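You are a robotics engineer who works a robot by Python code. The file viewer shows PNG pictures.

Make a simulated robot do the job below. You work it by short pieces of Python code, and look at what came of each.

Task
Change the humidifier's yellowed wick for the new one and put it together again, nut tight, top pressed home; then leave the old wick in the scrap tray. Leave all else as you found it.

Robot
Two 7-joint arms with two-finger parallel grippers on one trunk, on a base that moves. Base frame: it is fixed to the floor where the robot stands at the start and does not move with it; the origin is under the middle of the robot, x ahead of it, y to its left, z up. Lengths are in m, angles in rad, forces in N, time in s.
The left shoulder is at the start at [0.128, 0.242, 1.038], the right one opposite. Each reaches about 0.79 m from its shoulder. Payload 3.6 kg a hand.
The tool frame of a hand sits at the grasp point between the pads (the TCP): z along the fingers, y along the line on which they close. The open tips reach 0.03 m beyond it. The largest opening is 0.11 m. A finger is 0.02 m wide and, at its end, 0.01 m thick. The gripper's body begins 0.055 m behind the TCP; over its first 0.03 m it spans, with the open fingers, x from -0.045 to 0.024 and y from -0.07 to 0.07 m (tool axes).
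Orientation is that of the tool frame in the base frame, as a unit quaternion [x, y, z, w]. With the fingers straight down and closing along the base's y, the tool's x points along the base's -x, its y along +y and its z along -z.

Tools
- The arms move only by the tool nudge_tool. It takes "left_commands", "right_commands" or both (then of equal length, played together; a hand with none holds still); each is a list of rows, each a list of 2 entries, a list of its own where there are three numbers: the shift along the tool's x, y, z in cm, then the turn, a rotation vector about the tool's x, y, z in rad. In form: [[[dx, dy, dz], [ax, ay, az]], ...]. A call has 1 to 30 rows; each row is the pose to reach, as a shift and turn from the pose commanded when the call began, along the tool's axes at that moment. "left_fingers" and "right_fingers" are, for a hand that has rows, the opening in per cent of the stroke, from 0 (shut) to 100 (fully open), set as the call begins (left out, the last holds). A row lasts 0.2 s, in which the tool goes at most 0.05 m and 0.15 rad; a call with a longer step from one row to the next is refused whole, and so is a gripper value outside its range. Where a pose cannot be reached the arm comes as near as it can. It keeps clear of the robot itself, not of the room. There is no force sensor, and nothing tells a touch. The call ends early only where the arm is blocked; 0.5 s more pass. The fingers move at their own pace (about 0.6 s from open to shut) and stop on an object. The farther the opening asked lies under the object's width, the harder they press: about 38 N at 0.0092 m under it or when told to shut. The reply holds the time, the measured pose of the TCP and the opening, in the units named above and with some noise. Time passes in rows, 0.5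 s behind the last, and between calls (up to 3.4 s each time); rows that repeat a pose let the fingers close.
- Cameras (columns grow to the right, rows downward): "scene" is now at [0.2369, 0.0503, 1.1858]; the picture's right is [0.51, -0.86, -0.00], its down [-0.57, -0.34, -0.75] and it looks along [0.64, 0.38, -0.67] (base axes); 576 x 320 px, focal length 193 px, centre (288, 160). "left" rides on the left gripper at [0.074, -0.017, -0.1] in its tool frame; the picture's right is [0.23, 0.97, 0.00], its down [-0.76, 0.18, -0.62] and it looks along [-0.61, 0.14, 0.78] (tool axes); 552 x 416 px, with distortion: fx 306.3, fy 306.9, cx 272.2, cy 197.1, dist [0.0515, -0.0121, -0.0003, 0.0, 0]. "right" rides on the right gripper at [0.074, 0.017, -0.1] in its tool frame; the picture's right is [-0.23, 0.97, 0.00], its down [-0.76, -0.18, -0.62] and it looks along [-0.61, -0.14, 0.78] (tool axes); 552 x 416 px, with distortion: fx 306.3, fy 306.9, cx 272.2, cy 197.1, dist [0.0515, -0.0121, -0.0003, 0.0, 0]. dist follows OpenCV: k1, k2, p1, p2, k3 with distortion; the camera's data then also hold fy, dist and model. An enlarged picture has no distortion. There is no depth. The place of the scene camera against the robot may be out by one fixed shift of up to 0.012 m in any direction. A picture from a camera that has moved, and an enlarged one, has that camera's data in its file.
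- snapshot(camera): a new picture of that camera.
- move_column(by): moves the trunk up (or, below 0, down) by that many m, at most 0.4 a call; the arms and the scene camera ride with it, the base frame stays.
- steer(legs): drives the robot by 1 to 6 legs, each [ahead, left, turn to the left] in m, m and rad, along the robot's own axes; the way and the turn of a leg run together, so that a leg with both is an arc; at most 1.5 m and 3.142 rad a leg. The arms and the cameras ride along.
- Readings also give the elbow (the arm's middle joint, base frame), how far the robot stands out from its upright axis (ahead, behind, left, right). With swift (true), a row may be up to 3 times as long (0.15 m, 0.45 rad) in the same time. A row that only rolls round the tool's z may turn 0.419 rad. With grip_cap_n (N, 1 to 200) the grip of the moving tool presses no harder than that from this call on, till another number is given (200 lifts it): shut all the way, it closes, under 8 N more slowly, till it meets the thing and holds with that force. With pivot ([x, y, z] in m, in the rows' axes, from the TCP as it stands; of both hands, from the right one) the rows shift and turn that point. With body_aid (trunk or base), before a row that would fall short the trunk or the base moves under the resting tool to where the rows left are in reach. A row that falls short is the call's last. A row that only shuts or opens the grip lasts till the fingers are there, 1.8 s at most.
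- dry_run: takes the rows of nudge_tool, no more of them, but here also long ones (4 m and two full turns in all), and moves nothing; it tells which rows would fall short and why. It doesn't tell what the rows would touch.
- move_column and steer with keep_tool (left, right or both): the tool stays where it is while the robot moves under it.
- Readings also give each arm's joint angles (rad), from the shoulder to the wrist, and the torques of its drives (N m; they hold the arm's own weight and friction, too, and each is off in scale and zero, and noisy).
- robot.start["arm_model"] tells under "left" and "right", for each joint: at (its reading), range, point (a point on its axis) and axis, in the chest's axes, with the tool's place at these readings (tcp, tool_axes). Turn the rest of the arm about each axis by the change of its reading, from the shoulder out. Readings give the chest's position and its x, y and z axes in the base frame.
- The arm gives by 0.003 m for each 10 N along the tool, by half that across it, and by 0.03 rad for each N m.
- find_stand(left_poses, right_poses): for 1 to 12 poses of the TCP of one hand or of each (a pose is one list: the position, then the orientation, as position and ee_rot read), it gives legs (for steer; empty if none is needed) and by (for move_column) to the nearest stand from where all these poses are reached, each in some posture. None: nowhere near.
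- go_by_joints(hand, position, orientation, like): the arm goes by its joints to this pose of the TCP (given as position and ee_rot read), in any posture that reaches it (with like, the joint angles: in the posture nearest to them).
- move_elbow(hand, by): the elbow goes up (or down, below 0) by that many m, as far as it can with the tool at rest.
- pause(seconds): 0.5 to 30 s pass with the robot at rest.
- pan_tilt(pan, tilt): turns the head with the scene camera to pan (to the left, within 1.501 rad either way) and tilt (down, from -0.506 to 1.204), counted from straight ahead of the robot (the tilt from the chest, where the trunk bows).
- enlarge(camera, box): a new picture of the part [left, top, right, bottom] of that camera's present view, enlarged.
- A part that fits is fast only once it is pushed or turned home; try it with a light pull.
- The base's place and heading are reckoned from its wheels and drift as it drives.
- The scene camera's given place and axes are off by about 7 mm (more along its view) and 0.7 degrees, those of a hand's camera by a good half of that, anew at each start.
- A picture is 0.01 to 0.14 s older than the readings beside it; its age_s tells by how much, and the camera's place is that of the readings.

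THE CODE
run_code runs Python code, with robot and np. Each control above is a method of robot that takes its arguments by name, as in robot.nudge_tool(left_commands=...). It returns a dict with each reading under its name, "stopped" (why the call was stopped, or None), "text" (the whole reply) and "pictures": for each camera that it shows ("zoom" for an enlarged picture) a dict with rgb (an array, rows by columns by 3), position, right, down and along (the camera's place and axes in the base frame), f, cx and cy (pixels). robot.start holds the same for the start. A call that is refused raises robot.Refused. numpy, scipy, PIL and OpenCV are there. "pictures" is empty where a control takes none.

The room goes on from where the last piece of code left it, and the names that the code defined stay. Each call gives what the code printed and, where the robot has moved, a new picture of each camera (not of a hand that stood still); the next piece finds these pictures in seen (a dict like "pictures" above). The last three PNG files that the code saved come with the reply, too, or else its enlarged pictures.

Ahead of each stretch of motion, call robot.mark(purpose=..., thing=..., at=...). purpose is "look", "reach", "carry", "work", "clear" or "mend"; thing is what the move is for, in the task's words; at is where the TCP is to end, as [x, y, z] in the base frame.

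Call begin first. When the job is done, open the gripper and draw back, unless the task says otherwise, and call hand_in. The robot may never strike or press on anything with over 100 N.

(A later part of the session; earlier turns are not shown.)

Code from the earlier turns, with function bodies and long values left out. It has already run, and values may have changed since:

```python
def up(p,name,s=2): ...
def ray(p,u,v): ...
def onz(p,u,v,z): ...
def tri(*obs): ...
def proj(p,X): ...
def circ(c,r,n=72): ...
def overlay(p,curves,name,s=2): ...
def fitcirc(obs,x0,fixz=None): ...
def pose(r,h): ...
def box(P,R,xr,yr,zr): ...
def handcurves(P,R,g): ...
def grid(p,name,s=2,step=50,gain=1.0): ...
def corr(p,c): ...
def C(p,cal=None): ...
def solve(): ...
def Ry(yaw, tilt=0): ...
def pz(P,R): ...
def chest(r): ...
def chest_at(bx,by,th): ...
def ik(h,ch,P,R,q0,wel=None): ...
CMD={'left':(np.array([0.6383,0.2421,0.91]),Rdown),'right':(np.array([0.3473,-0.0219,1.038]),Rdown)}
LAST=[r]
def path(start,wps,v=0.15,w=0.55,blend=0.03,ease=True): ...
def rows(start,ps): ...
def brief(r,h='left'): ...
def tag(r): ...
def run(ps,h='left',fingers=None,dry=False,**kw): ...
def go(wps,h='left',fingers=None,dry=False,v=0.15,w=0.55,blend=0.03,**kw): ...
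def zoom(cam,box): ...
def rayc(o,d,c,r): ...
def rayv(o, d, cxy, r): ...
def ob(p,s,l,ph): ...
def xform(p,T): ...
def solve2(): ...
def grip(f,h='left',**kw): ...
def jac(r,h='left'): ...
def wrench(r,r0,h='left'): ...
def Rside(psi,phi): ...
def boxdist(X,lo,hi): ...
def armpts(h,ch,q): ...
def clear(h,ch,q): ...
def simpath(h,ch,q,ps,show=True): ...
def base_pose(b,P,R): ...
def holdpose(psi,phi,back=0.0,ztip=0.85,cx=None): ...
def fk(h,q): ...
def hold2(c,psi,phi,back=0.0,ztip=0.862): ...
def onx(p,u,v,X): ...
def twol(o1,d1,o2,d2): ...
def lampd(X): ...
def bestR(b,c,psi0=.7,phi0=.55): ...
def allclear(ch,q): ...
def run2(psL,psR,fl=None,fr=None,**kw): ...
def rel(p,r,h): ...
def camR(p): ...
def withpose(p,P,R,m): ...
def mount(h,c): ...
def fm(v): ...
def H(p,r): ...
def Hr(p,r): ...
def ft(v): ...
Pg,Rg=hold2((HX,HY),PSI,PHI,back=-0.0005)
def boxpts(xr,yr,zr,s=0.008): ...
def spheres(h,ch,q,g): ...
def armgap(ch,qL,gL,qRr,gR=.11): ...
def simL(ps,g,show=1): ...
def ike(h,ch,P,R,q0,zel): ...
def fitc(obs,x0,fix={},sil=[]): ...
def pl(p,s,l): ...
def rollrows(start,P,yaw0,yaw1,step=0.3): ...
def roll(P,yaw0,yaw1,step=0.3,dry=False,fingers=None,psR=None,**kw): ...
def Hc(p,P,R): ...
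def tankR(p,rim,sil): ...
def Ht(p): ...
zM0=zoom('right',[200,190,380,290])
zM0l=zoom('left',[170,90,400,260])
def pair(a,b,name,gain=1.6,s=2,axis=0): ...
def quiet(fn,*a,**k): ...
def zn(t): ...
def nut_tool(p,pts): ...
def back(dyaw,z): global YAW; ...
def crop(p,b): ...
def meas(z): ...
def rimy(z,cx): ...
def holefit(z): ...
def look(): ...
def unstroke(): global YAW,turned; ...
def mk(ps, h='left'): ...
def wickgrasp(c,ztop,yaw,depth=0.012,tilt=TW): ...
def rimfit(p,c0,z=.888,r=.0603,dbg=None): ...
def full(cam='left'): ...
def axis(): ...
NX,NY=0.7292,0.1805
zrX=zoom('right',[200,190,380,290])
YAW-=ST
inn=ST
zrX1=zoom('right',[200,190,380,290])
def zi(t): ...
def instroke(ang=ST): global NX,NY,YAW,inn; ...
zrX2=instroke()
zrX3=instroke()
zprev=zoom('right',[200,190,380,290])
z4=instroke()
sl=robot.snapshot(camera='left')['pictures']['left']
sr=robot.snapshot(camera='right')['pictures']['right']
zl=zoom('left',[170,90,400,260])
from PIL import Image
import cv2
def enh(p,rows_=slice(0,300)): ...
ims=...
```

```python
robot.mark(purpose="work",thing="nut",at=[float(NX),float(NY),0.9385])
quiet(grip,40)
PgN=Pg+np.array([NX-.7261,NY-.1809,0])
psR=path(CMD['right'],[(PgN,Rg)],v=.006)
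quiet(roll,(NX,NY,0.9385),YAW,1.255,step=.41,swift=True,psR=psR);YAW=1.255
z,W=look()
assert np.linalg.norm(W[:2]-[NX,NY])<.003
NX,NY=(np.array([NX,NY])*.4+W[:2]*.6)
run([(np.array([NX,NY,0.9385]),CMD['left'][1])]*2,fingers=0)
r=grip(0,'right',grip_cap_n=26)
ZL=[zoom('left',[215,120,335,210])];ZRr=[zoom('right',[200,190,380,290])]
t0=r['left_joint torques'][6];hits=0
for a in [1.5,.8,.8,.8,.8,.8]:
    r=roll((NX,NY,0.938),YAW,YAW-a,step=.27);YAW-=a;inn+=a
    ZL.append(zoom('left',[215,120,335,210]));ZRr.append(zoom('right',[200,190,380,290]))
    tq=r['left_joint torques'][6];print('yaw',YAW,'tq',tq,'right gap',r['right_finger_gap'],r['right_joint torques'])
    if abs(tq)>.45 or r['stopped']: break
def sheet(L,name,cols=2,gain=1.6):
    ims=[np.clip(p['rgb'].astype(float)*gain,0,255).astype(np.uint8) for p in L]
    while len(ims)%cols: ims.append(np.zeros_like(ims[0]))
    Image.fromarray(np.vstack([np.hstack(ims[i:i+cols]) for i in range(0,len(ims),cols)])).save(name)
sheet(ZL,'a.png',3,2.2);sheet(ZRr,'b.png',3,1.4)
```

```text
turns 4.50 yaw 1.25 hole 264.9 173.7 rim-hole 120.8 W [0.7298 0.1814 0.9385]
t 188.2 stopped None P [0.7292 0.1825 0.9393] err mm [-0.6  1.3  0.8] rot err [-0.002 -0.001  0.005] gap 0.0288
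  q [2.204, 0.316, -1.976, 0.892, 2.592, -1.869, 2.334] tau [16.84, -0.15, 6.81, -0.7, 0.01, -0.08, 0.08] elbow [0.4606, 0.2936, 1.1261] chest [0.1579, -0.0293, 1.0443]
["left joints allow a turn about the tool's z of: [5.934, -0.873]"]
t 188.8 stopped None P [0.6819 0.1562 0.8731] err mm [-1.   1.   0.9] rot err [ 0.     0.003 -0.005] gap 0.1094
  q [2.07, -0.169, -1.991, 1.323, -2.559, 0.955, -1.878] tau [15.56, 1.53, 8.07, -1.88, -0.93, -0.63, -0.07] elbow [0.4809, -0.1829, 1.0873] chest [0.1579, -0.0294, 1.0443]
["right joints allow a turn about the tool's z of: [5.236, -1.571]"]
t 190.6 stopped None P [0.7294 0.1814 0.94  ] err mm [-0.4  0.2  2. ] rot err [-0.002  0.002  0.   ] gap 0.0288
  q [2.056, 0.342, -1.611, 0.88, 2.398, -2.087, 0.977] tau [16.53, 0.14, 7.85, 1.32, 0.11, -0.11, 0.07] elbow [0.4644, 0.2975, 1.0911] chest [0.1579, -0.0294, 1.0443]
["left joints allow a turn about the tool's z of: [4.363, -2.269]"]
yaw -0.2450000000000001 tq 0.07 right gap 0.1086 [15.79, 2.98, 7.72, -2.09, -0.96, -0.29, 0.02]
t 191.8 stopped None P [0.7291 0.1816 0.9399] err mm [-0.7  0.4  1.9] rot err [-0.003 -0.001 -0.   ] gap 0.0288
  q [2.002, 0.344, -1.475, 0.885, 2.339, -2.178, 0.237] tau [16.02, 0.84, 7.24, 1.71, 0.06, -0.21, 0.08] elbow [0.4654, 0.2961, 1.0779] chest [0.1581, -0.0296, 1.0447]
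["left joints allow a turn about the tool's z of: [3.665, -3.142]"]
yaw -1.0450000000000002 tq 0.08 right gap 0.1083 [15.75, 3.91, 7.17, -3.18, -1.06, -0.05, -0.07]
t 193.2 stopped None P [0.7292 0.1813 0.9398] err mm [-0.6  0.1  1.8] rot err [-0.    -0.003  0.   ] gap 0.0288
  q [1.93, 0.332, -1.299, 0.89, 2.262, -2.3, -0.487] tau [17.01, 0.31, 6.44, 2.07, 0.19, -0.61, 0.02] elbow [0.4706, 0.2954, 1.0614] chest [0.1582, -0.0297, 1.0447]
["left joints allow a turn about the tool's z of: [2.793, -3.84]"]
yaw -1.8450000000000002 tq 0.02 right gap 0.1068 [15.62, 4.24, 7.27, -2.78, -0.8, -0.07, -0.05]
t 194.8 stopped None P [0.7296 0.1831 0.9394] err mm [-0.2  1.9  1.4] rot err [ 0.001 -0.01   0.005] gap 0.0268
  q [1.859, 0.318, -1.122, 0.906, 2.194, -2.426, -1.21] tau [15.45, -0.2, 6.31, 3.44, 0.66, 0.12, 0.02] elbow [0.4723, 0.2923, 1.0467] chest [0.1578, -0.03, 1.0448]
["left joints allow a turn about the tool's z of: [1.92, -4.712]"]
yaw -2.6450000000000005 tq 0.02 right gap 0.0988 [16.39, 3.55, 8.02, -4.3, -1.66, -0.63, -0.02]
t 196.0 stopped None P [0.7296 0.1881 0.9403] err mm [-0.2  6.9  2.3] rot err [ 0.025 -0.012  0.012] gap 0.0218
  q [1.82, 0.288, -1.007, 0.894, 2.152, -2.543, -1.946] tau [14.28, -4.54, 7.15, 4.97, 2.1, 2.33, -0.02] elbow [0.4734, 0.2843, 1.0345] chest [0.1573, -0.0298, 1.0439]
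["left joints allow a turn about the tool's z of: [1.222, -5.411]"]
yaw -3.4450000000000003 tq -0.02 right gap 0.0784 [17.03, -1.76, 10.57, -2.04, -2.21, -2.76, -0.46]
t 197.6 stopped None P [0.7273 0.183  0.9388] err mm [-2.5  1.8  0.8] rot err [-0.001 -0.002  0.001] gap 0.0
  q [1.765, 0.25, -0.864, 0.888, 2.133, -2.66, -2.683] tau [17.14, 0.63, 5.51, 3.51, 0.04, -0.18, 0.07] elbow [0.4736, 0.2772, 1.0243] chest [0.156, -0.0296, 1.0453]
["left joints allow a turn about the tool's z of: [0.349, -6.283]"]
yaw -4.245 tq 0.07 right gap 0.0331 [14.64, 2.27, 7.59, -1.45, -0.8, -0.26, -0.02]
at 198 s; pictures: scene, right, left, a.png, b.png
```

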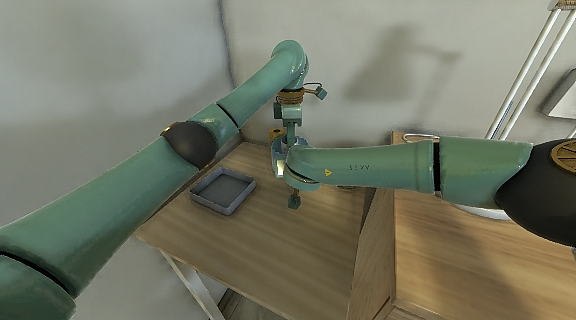

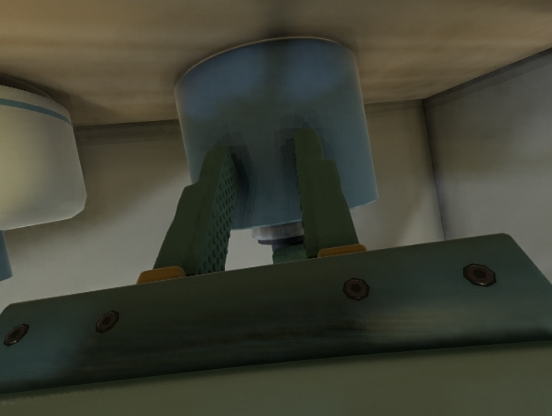

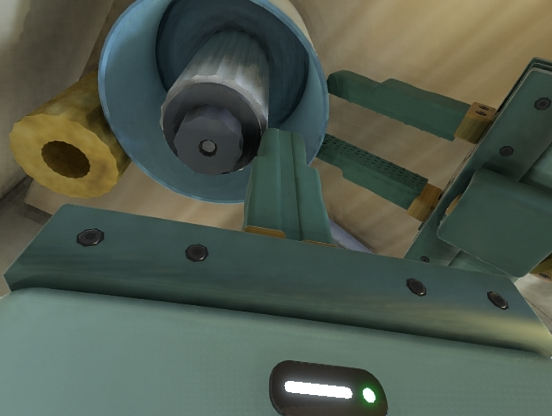

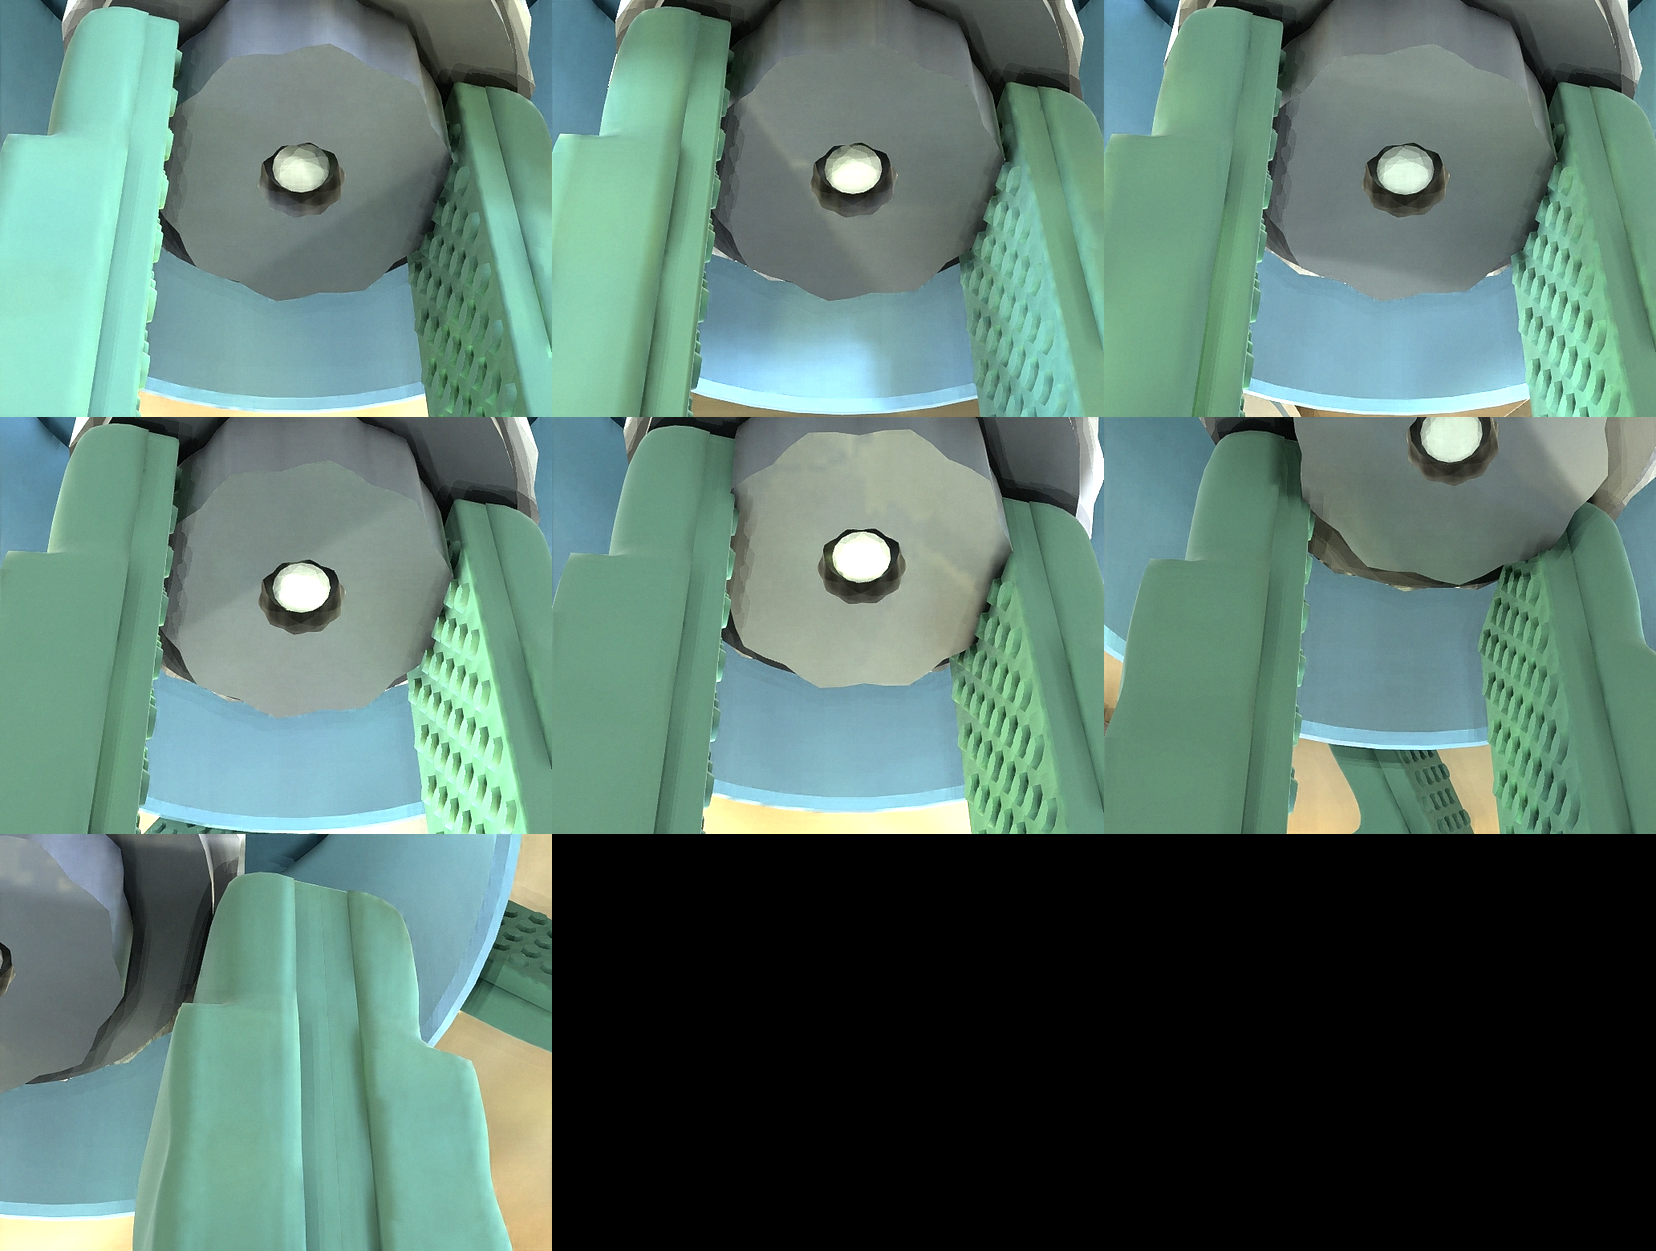

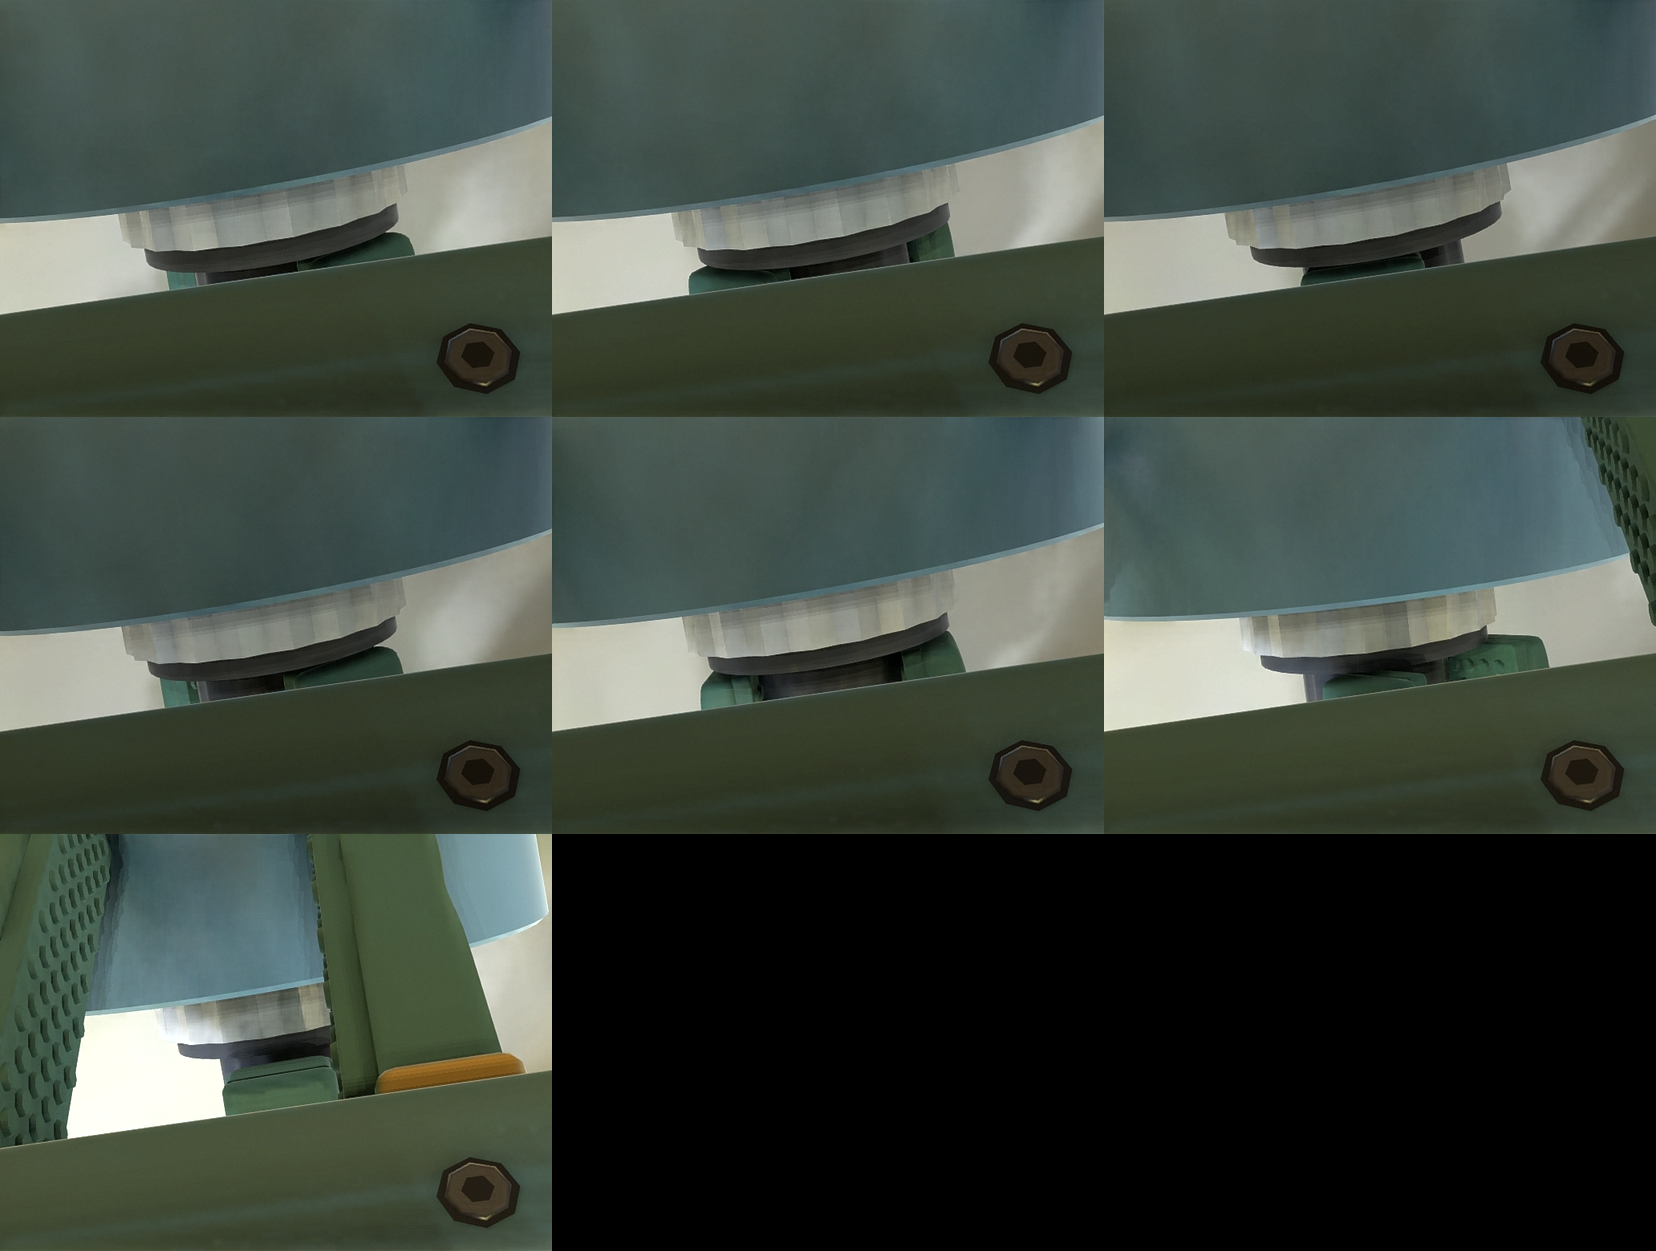

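```python
r=robot.snapshot(camera='left');print(r['text']);sl=r['pictures']['left'];sr=robot.snapshot(camera='right')['pictures']['right']
zY=zoom('left',[0,0,360,271]);zYr=zoom('right',[130,10,430,290]);zYs=zoom('scene',[230,100,370,220])
grid(zY,'a.png',2,1.4);grid(zYr,'b.png',2,1.4);grid(zYs,'c.png',2,1.2)
```

```text
taken
at 199 s; pictures: a.png, b.png, c.png
```

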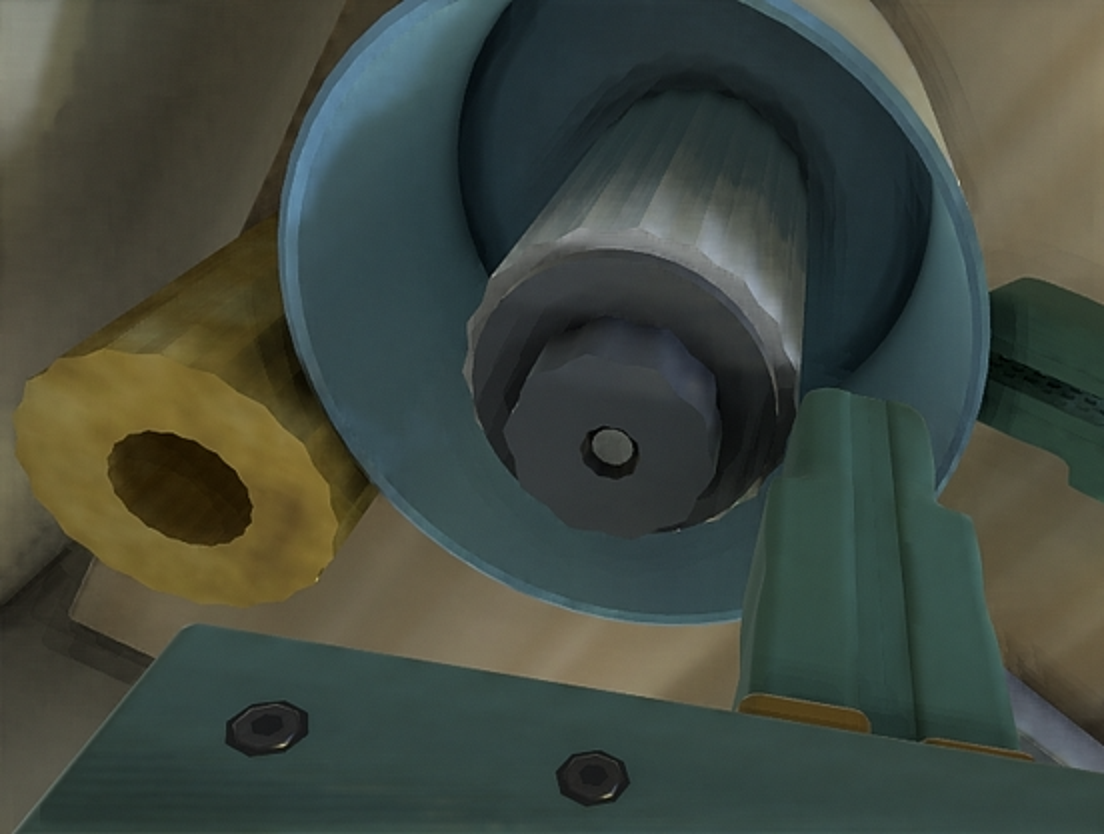

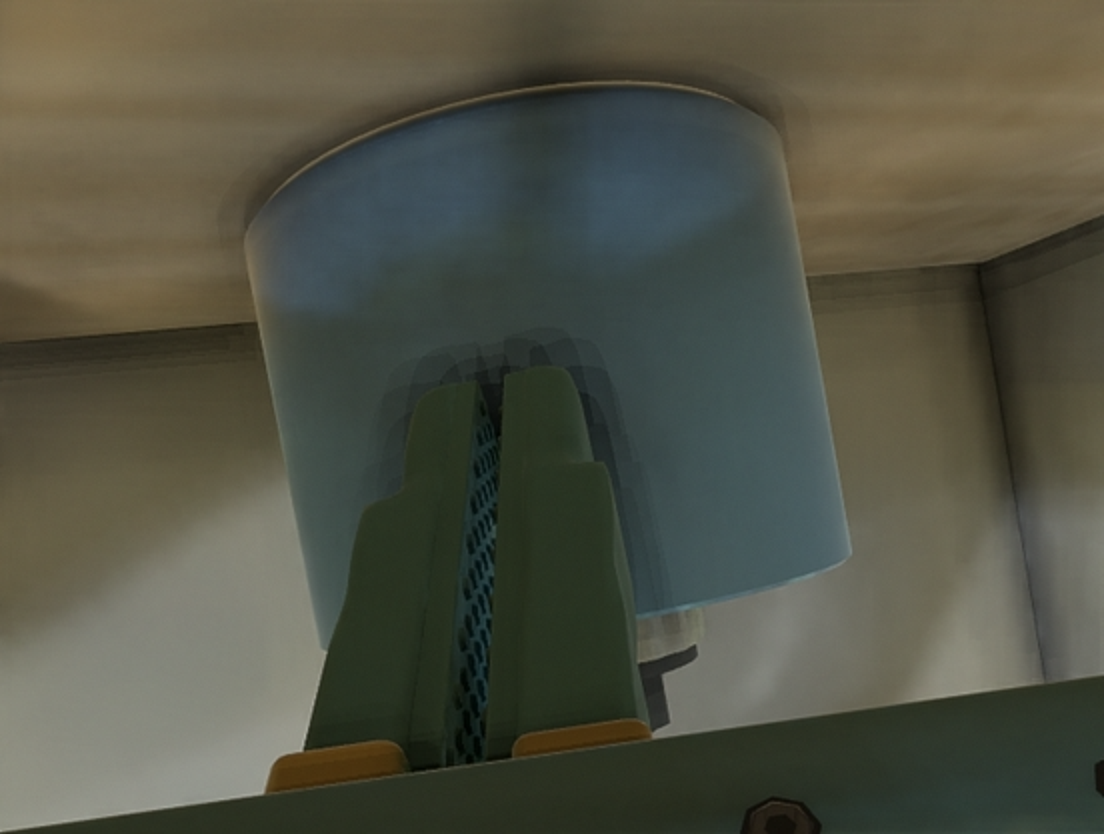

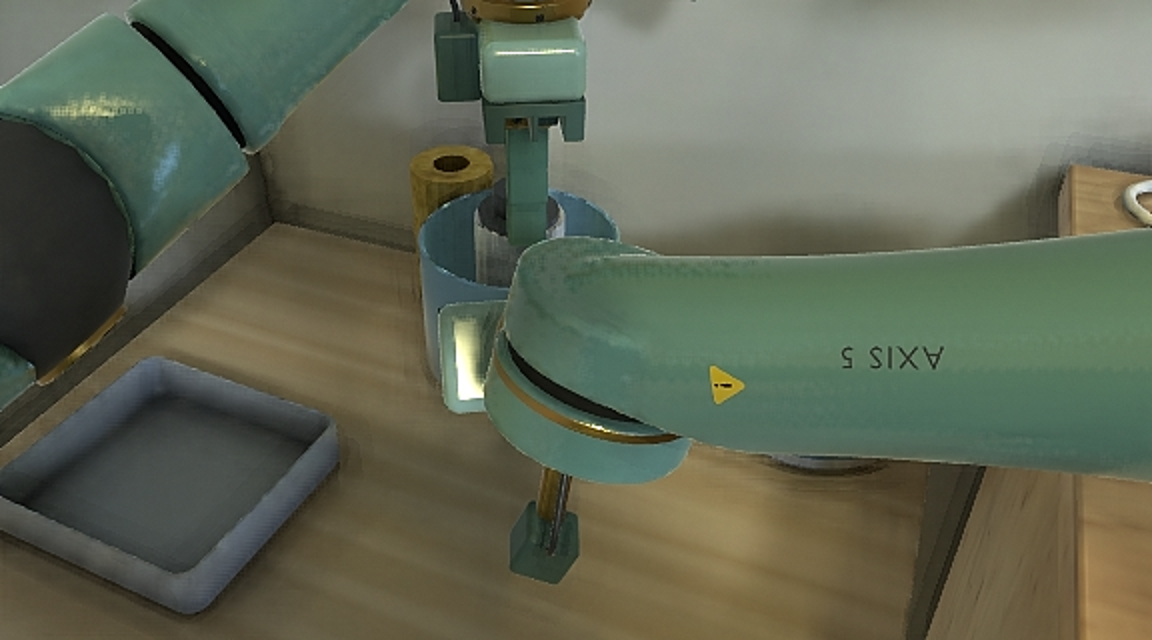

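```python
pY=Hc(zY,*CMD['left'])
h=onz(pY,611/2,451/2,.9195);print('hole',h)
print(rimfit(pY,h))
print('old wick',onz(pY,179/2,487/2,.897))
zY2=zoom('left',[160,100,256,172]);grid(zY2,'a.png',2,2.2)
print(zM0l['f'],zM0l['cx'],zM0l['cy'])
grid(zM0l,'b.png',2,2.2)
print(LAST[0]['text'])
```

```text
hole [0.7614 0.1993 0.9195]
(array([0.7614, 0.1998, 0.0598]), 73, 0.08)
old wick [0.8131 0.2693 0.897 ]
740.8 245.6 261.1
time: 197.6
left_position: [0.7273, 0.183, 0.9388]
left_ee_rot: [0.852, -0.524, 0.001, 0.0]
left_finger_gap: 0.0
left_joint angles: [1.765, 0.25, -0.864, 0.888, 2.133, -2.66, -2.683]
left_joint torques: [17.14, 0.63, 5.51, 3.51, 0.04, -0.18, 0.07]
left_elbow: [0.4736, 0.2772, 1.0243]
right_position: [0.6821, 0.1558, 0.874]
right_ee_rot: [-0.23, 0.861, 0.119, 0.438]
right_finger_gap: 0.0331
right_joint angles: [2.066, -0.166, -1.993, 1.325, -2.567, 0.944, -1.873]
right_joint torques: [14.64, 2.27, 7.59, -1.45, -0.8, -0.26, -0.02]
right_elbow: [0.4829, -0.188, 1.0875]
left joints allow a turn about the tool's z of: [0.349, -6.283]
trunk travel left (down, up): [-0.158, 0.605]
robot x, y, heading: [0.0446, -0.0325, 0.03]
stands out: [0.758, 0.304, 0.375, 0.303]
chest position: [0.156, -0.0296, 1.0453]
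chest axes: [[0.9529, 0.0264, -0.3022], [-0.0278, 0.9996, -0.0002], [0.3021, 0.0086, 0.9532]]
head pan, tilt: [0.379, 0.62]
at 199 s; pictures: a.png, b.png
```

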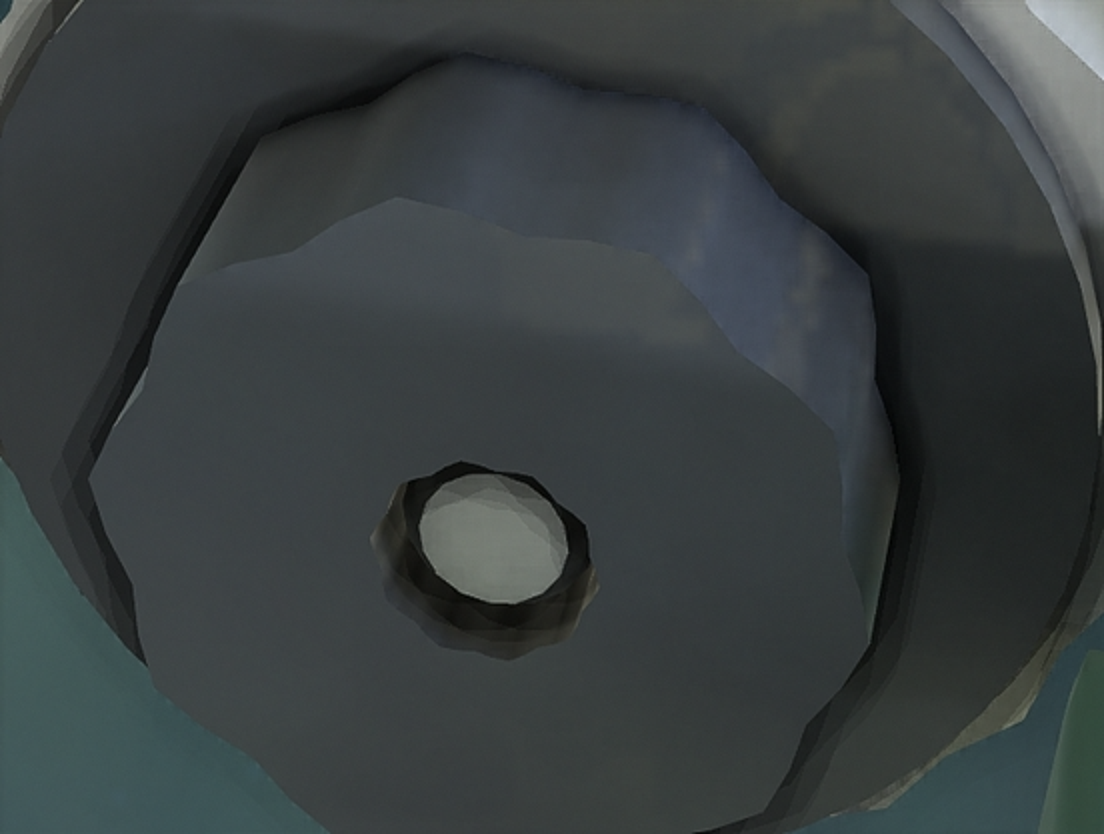

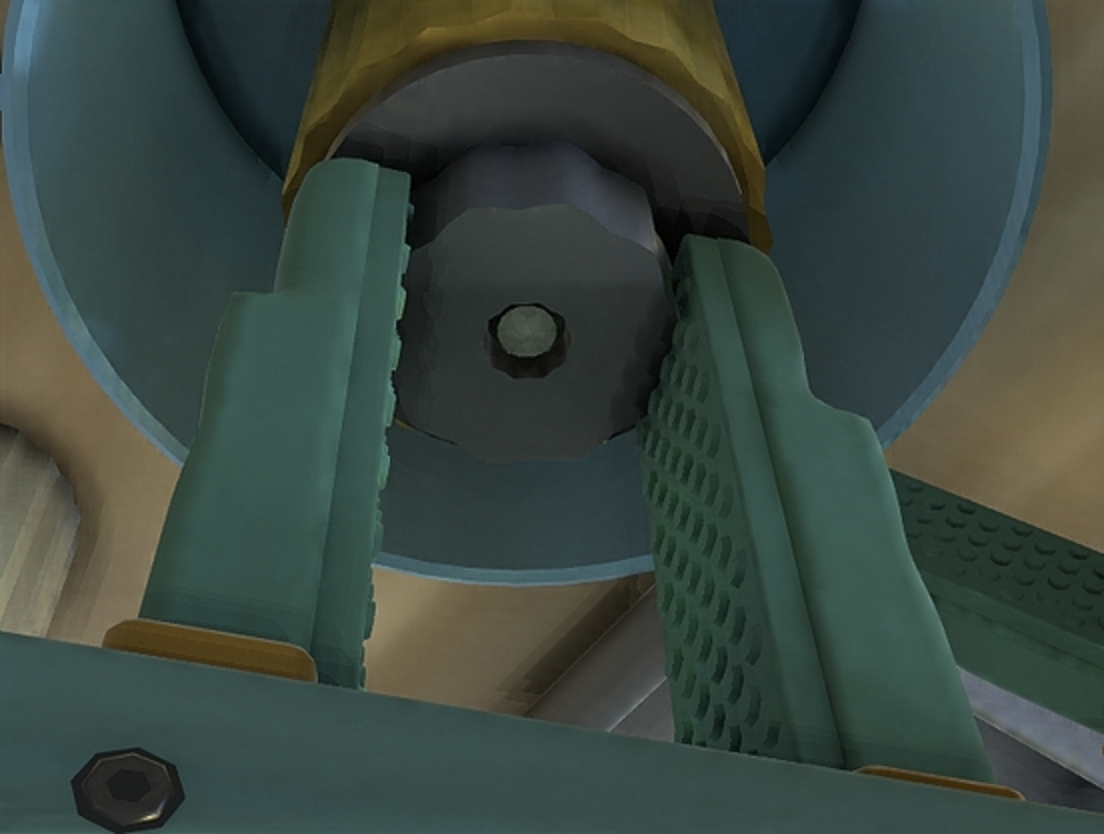

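```python
def cr(p,c,half,out=400,gain=2.2):
    # crop about pixel c with half-size in normalised units
    s=half*p['f'];M=np.array([[2*s/out,0,c[0]-s],[0,2*s/out,c[1]-s]])
    a=cv2.warpAffine(p['rgb'],M,(out,out),flags=cv2.INTER_CUBIC|cv2.WARP_INVERSE_MAP).astype(float)
    a=a/np.percentile(a,97)*230
    return np.clip(a,0,255).astype(np.uint8)
L=[cr(ZL[i],(302,180),.04) for i in range(4)]+[cr(ZL[4],(310,149),.04),cr(ZL[5],(348,33),.04),cr(zM0l,(263.8,170.5),.04),cr(zY2,(243,280),.04)]
Image.fromarray(np.vstack([np.hstack(L[:4]),np.hstack(L[4:])])).save('a.png')
ims=[cv2.resize(np.clip(p['rgb'][150:300,100:420].astype(float)*1.6,0,255).astype(np.uint8),None,fx=2,fy=2,interpolation=cv2.INTER_CUBIC) for p in [z4]+ZRr[:6]+[zM0]]
Image.fromarray(np.vstack([np.hstack(ims[i:i+2]) for i in range(0,8,2)])).save('b.png')
ims=[enh(p) for p in ZRr[:6]]
Image.fromarray(np.vstack([np.hstack(ims[:2]),np.hstack(ims[2:4]),np.hstack(ims[4:])])).save('c.png')
```

```text
at 199 s; pictures: a.png, b.png, c.png
```

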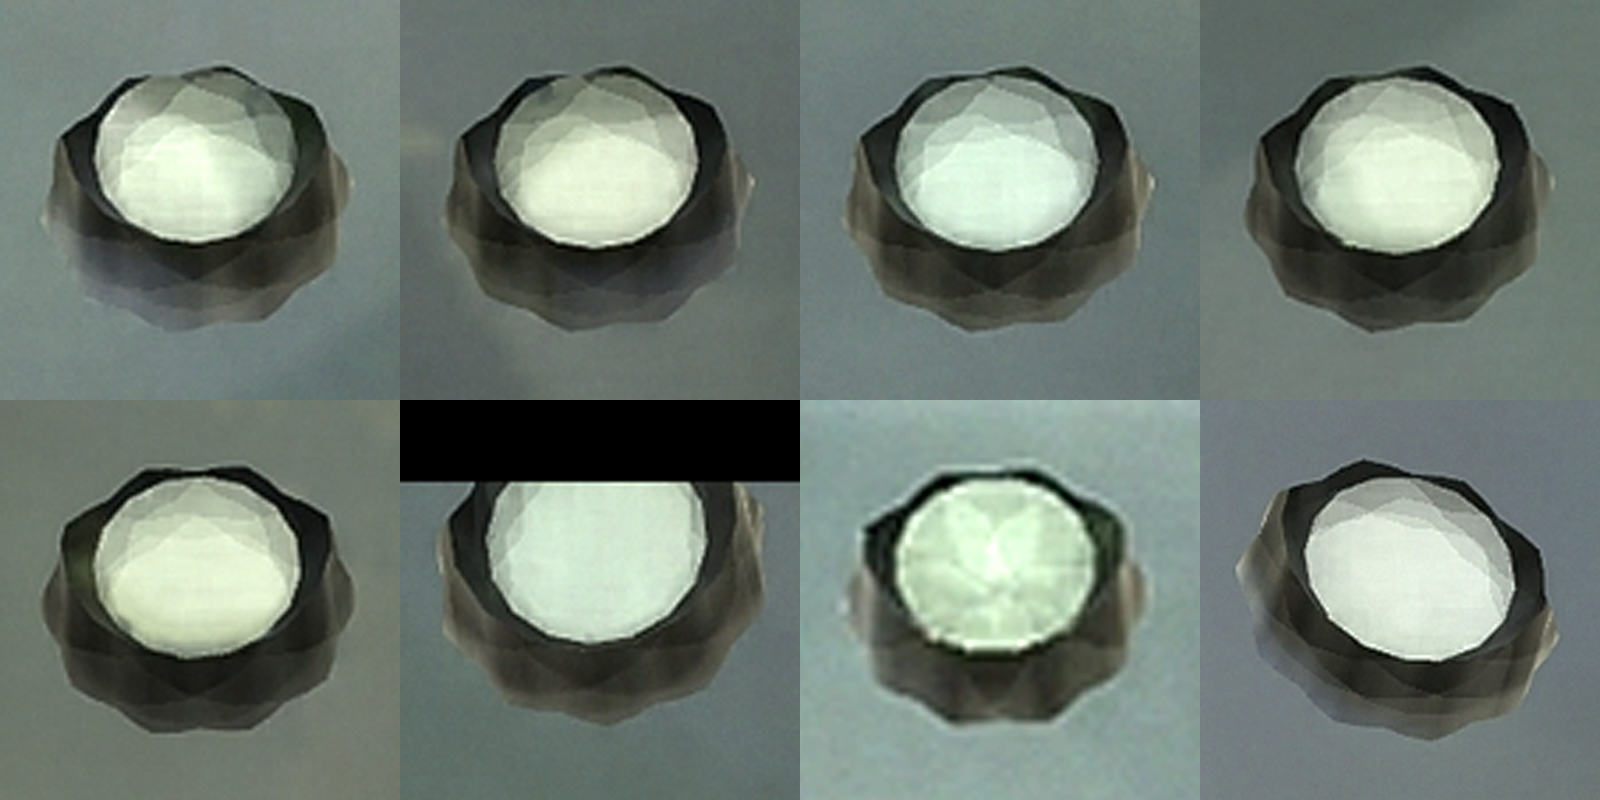

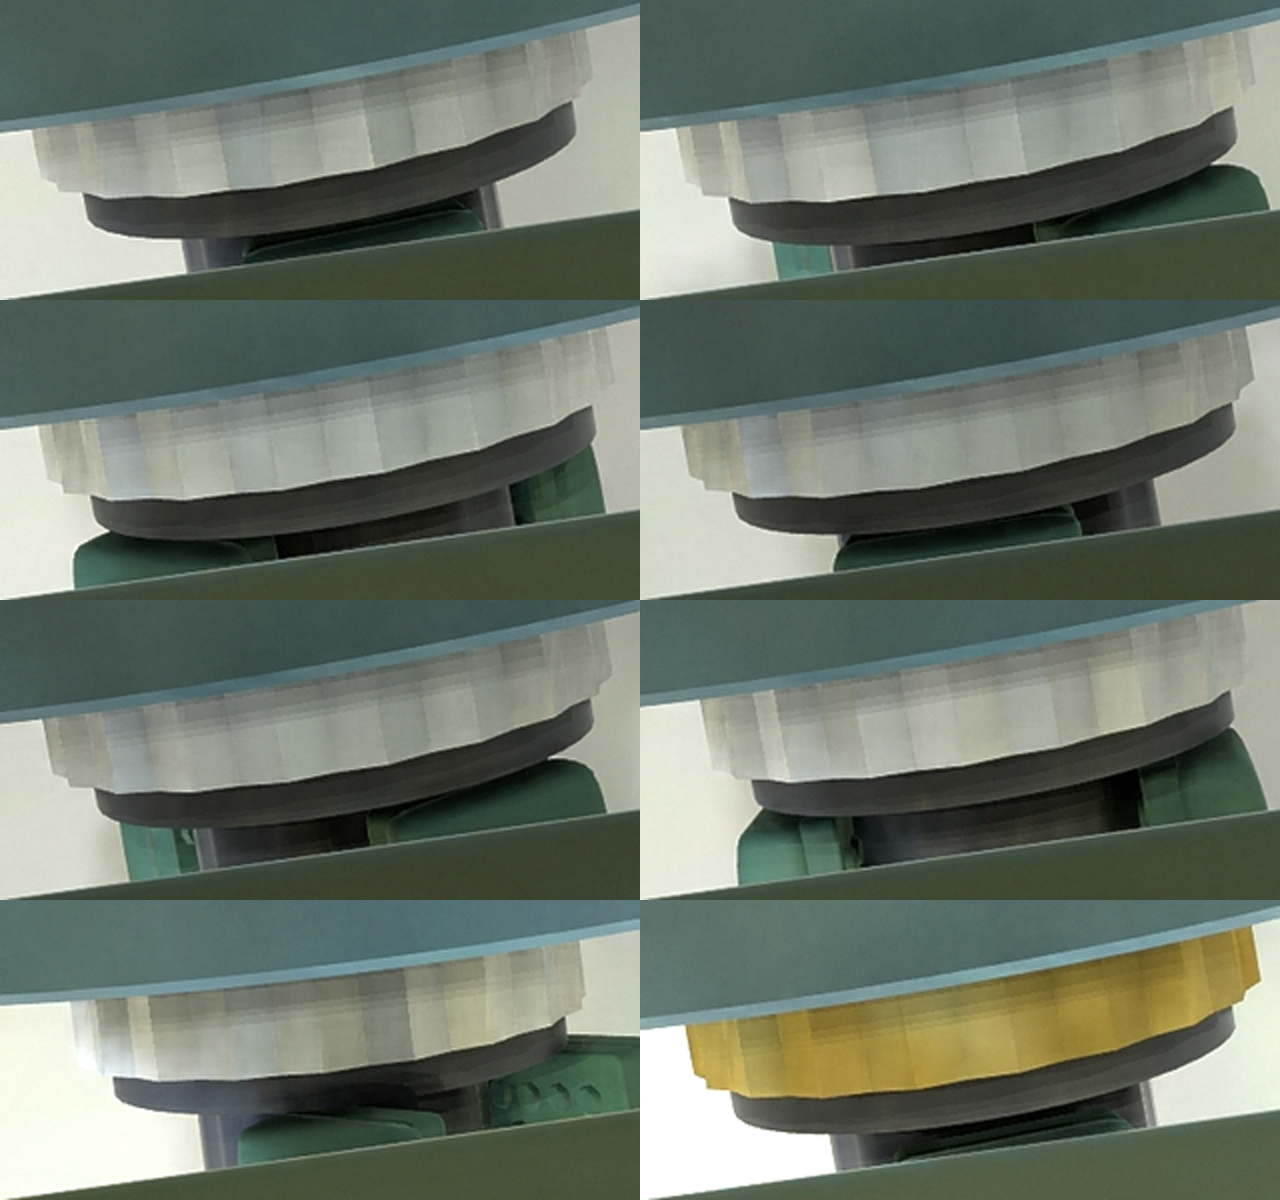

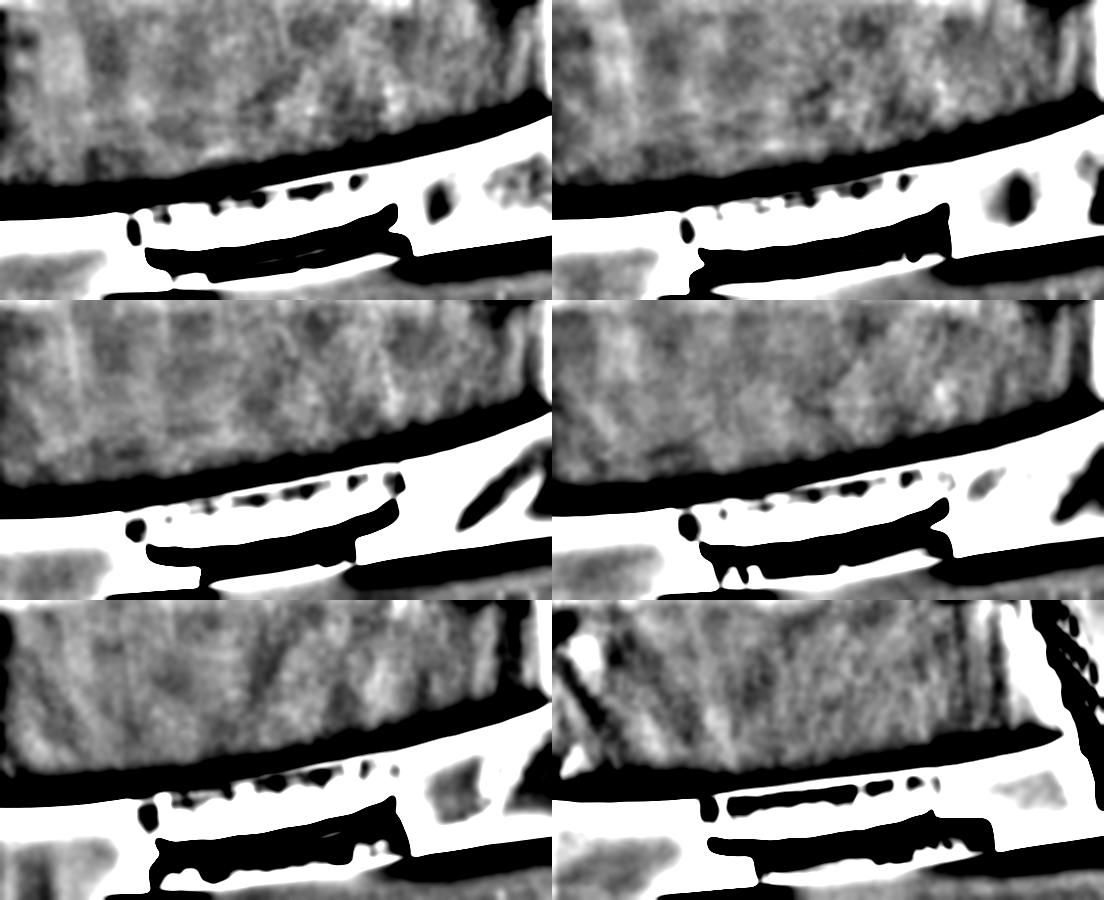

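```python
yaws=[1.255,-.245,-1.045,-1.845,-2.645,-3.445,-4.245]
zb_=[.9385]+[.938]*6
cs=[(302,180)]*4+[(310,149),(348,33)]
def rect(p,c,half,n=400):
    g=np.linspace(-half,half,n);X,Y=np.meshgrid(g,-g)
    Pw=np.c_[c[0]+X.ravel(),c[1]+Y.ravel(),np.full(n*n,c[2])];uv=proj(p,Pw).reshape(n,n,2).astype(np.float32)
    a=cv2.remap(p['rgb'],uv[...,0]-.5,uv[...,1]-.5,cv2.INTER_CUBIC).astype(float);return a
outs=[];outs2=[]
items=[(ZL[i],yaws[i],zb_[i],cs[i]) for i in range(6)]+[(zY2,-4.245,.938,(243,280))]
RECT=[]
for p0,yw,zz,c in items:
    p=Hc(p0,[NX,NY,zz],Ry(yw));h=onz(p,*c,.9205)
    a=rect(p,h,.018);outs.append(np.clip(a/np.percentile(a,99)*240,0,255).astype(np.uint8))
    a=rect(p,h,.007);RECT.append(a);outs2.append(np.clip(a/np.percentile(a,97)*230,0,255).astype(np.uint8))
outs.append(outs[0]*0);outs2.append(outs[0]*0)
Image.fromarray(np.vstack([np.hstack(outs[:4]),np.hstack(outs[4:])])).save('a.png')
Image.fromarray(np.vstack([np.hstack(outs2[:4]),np.hstack(outs2[4:])])).save('b.png')
```

```text
at 199 s; pictures: a.png, b.png
```

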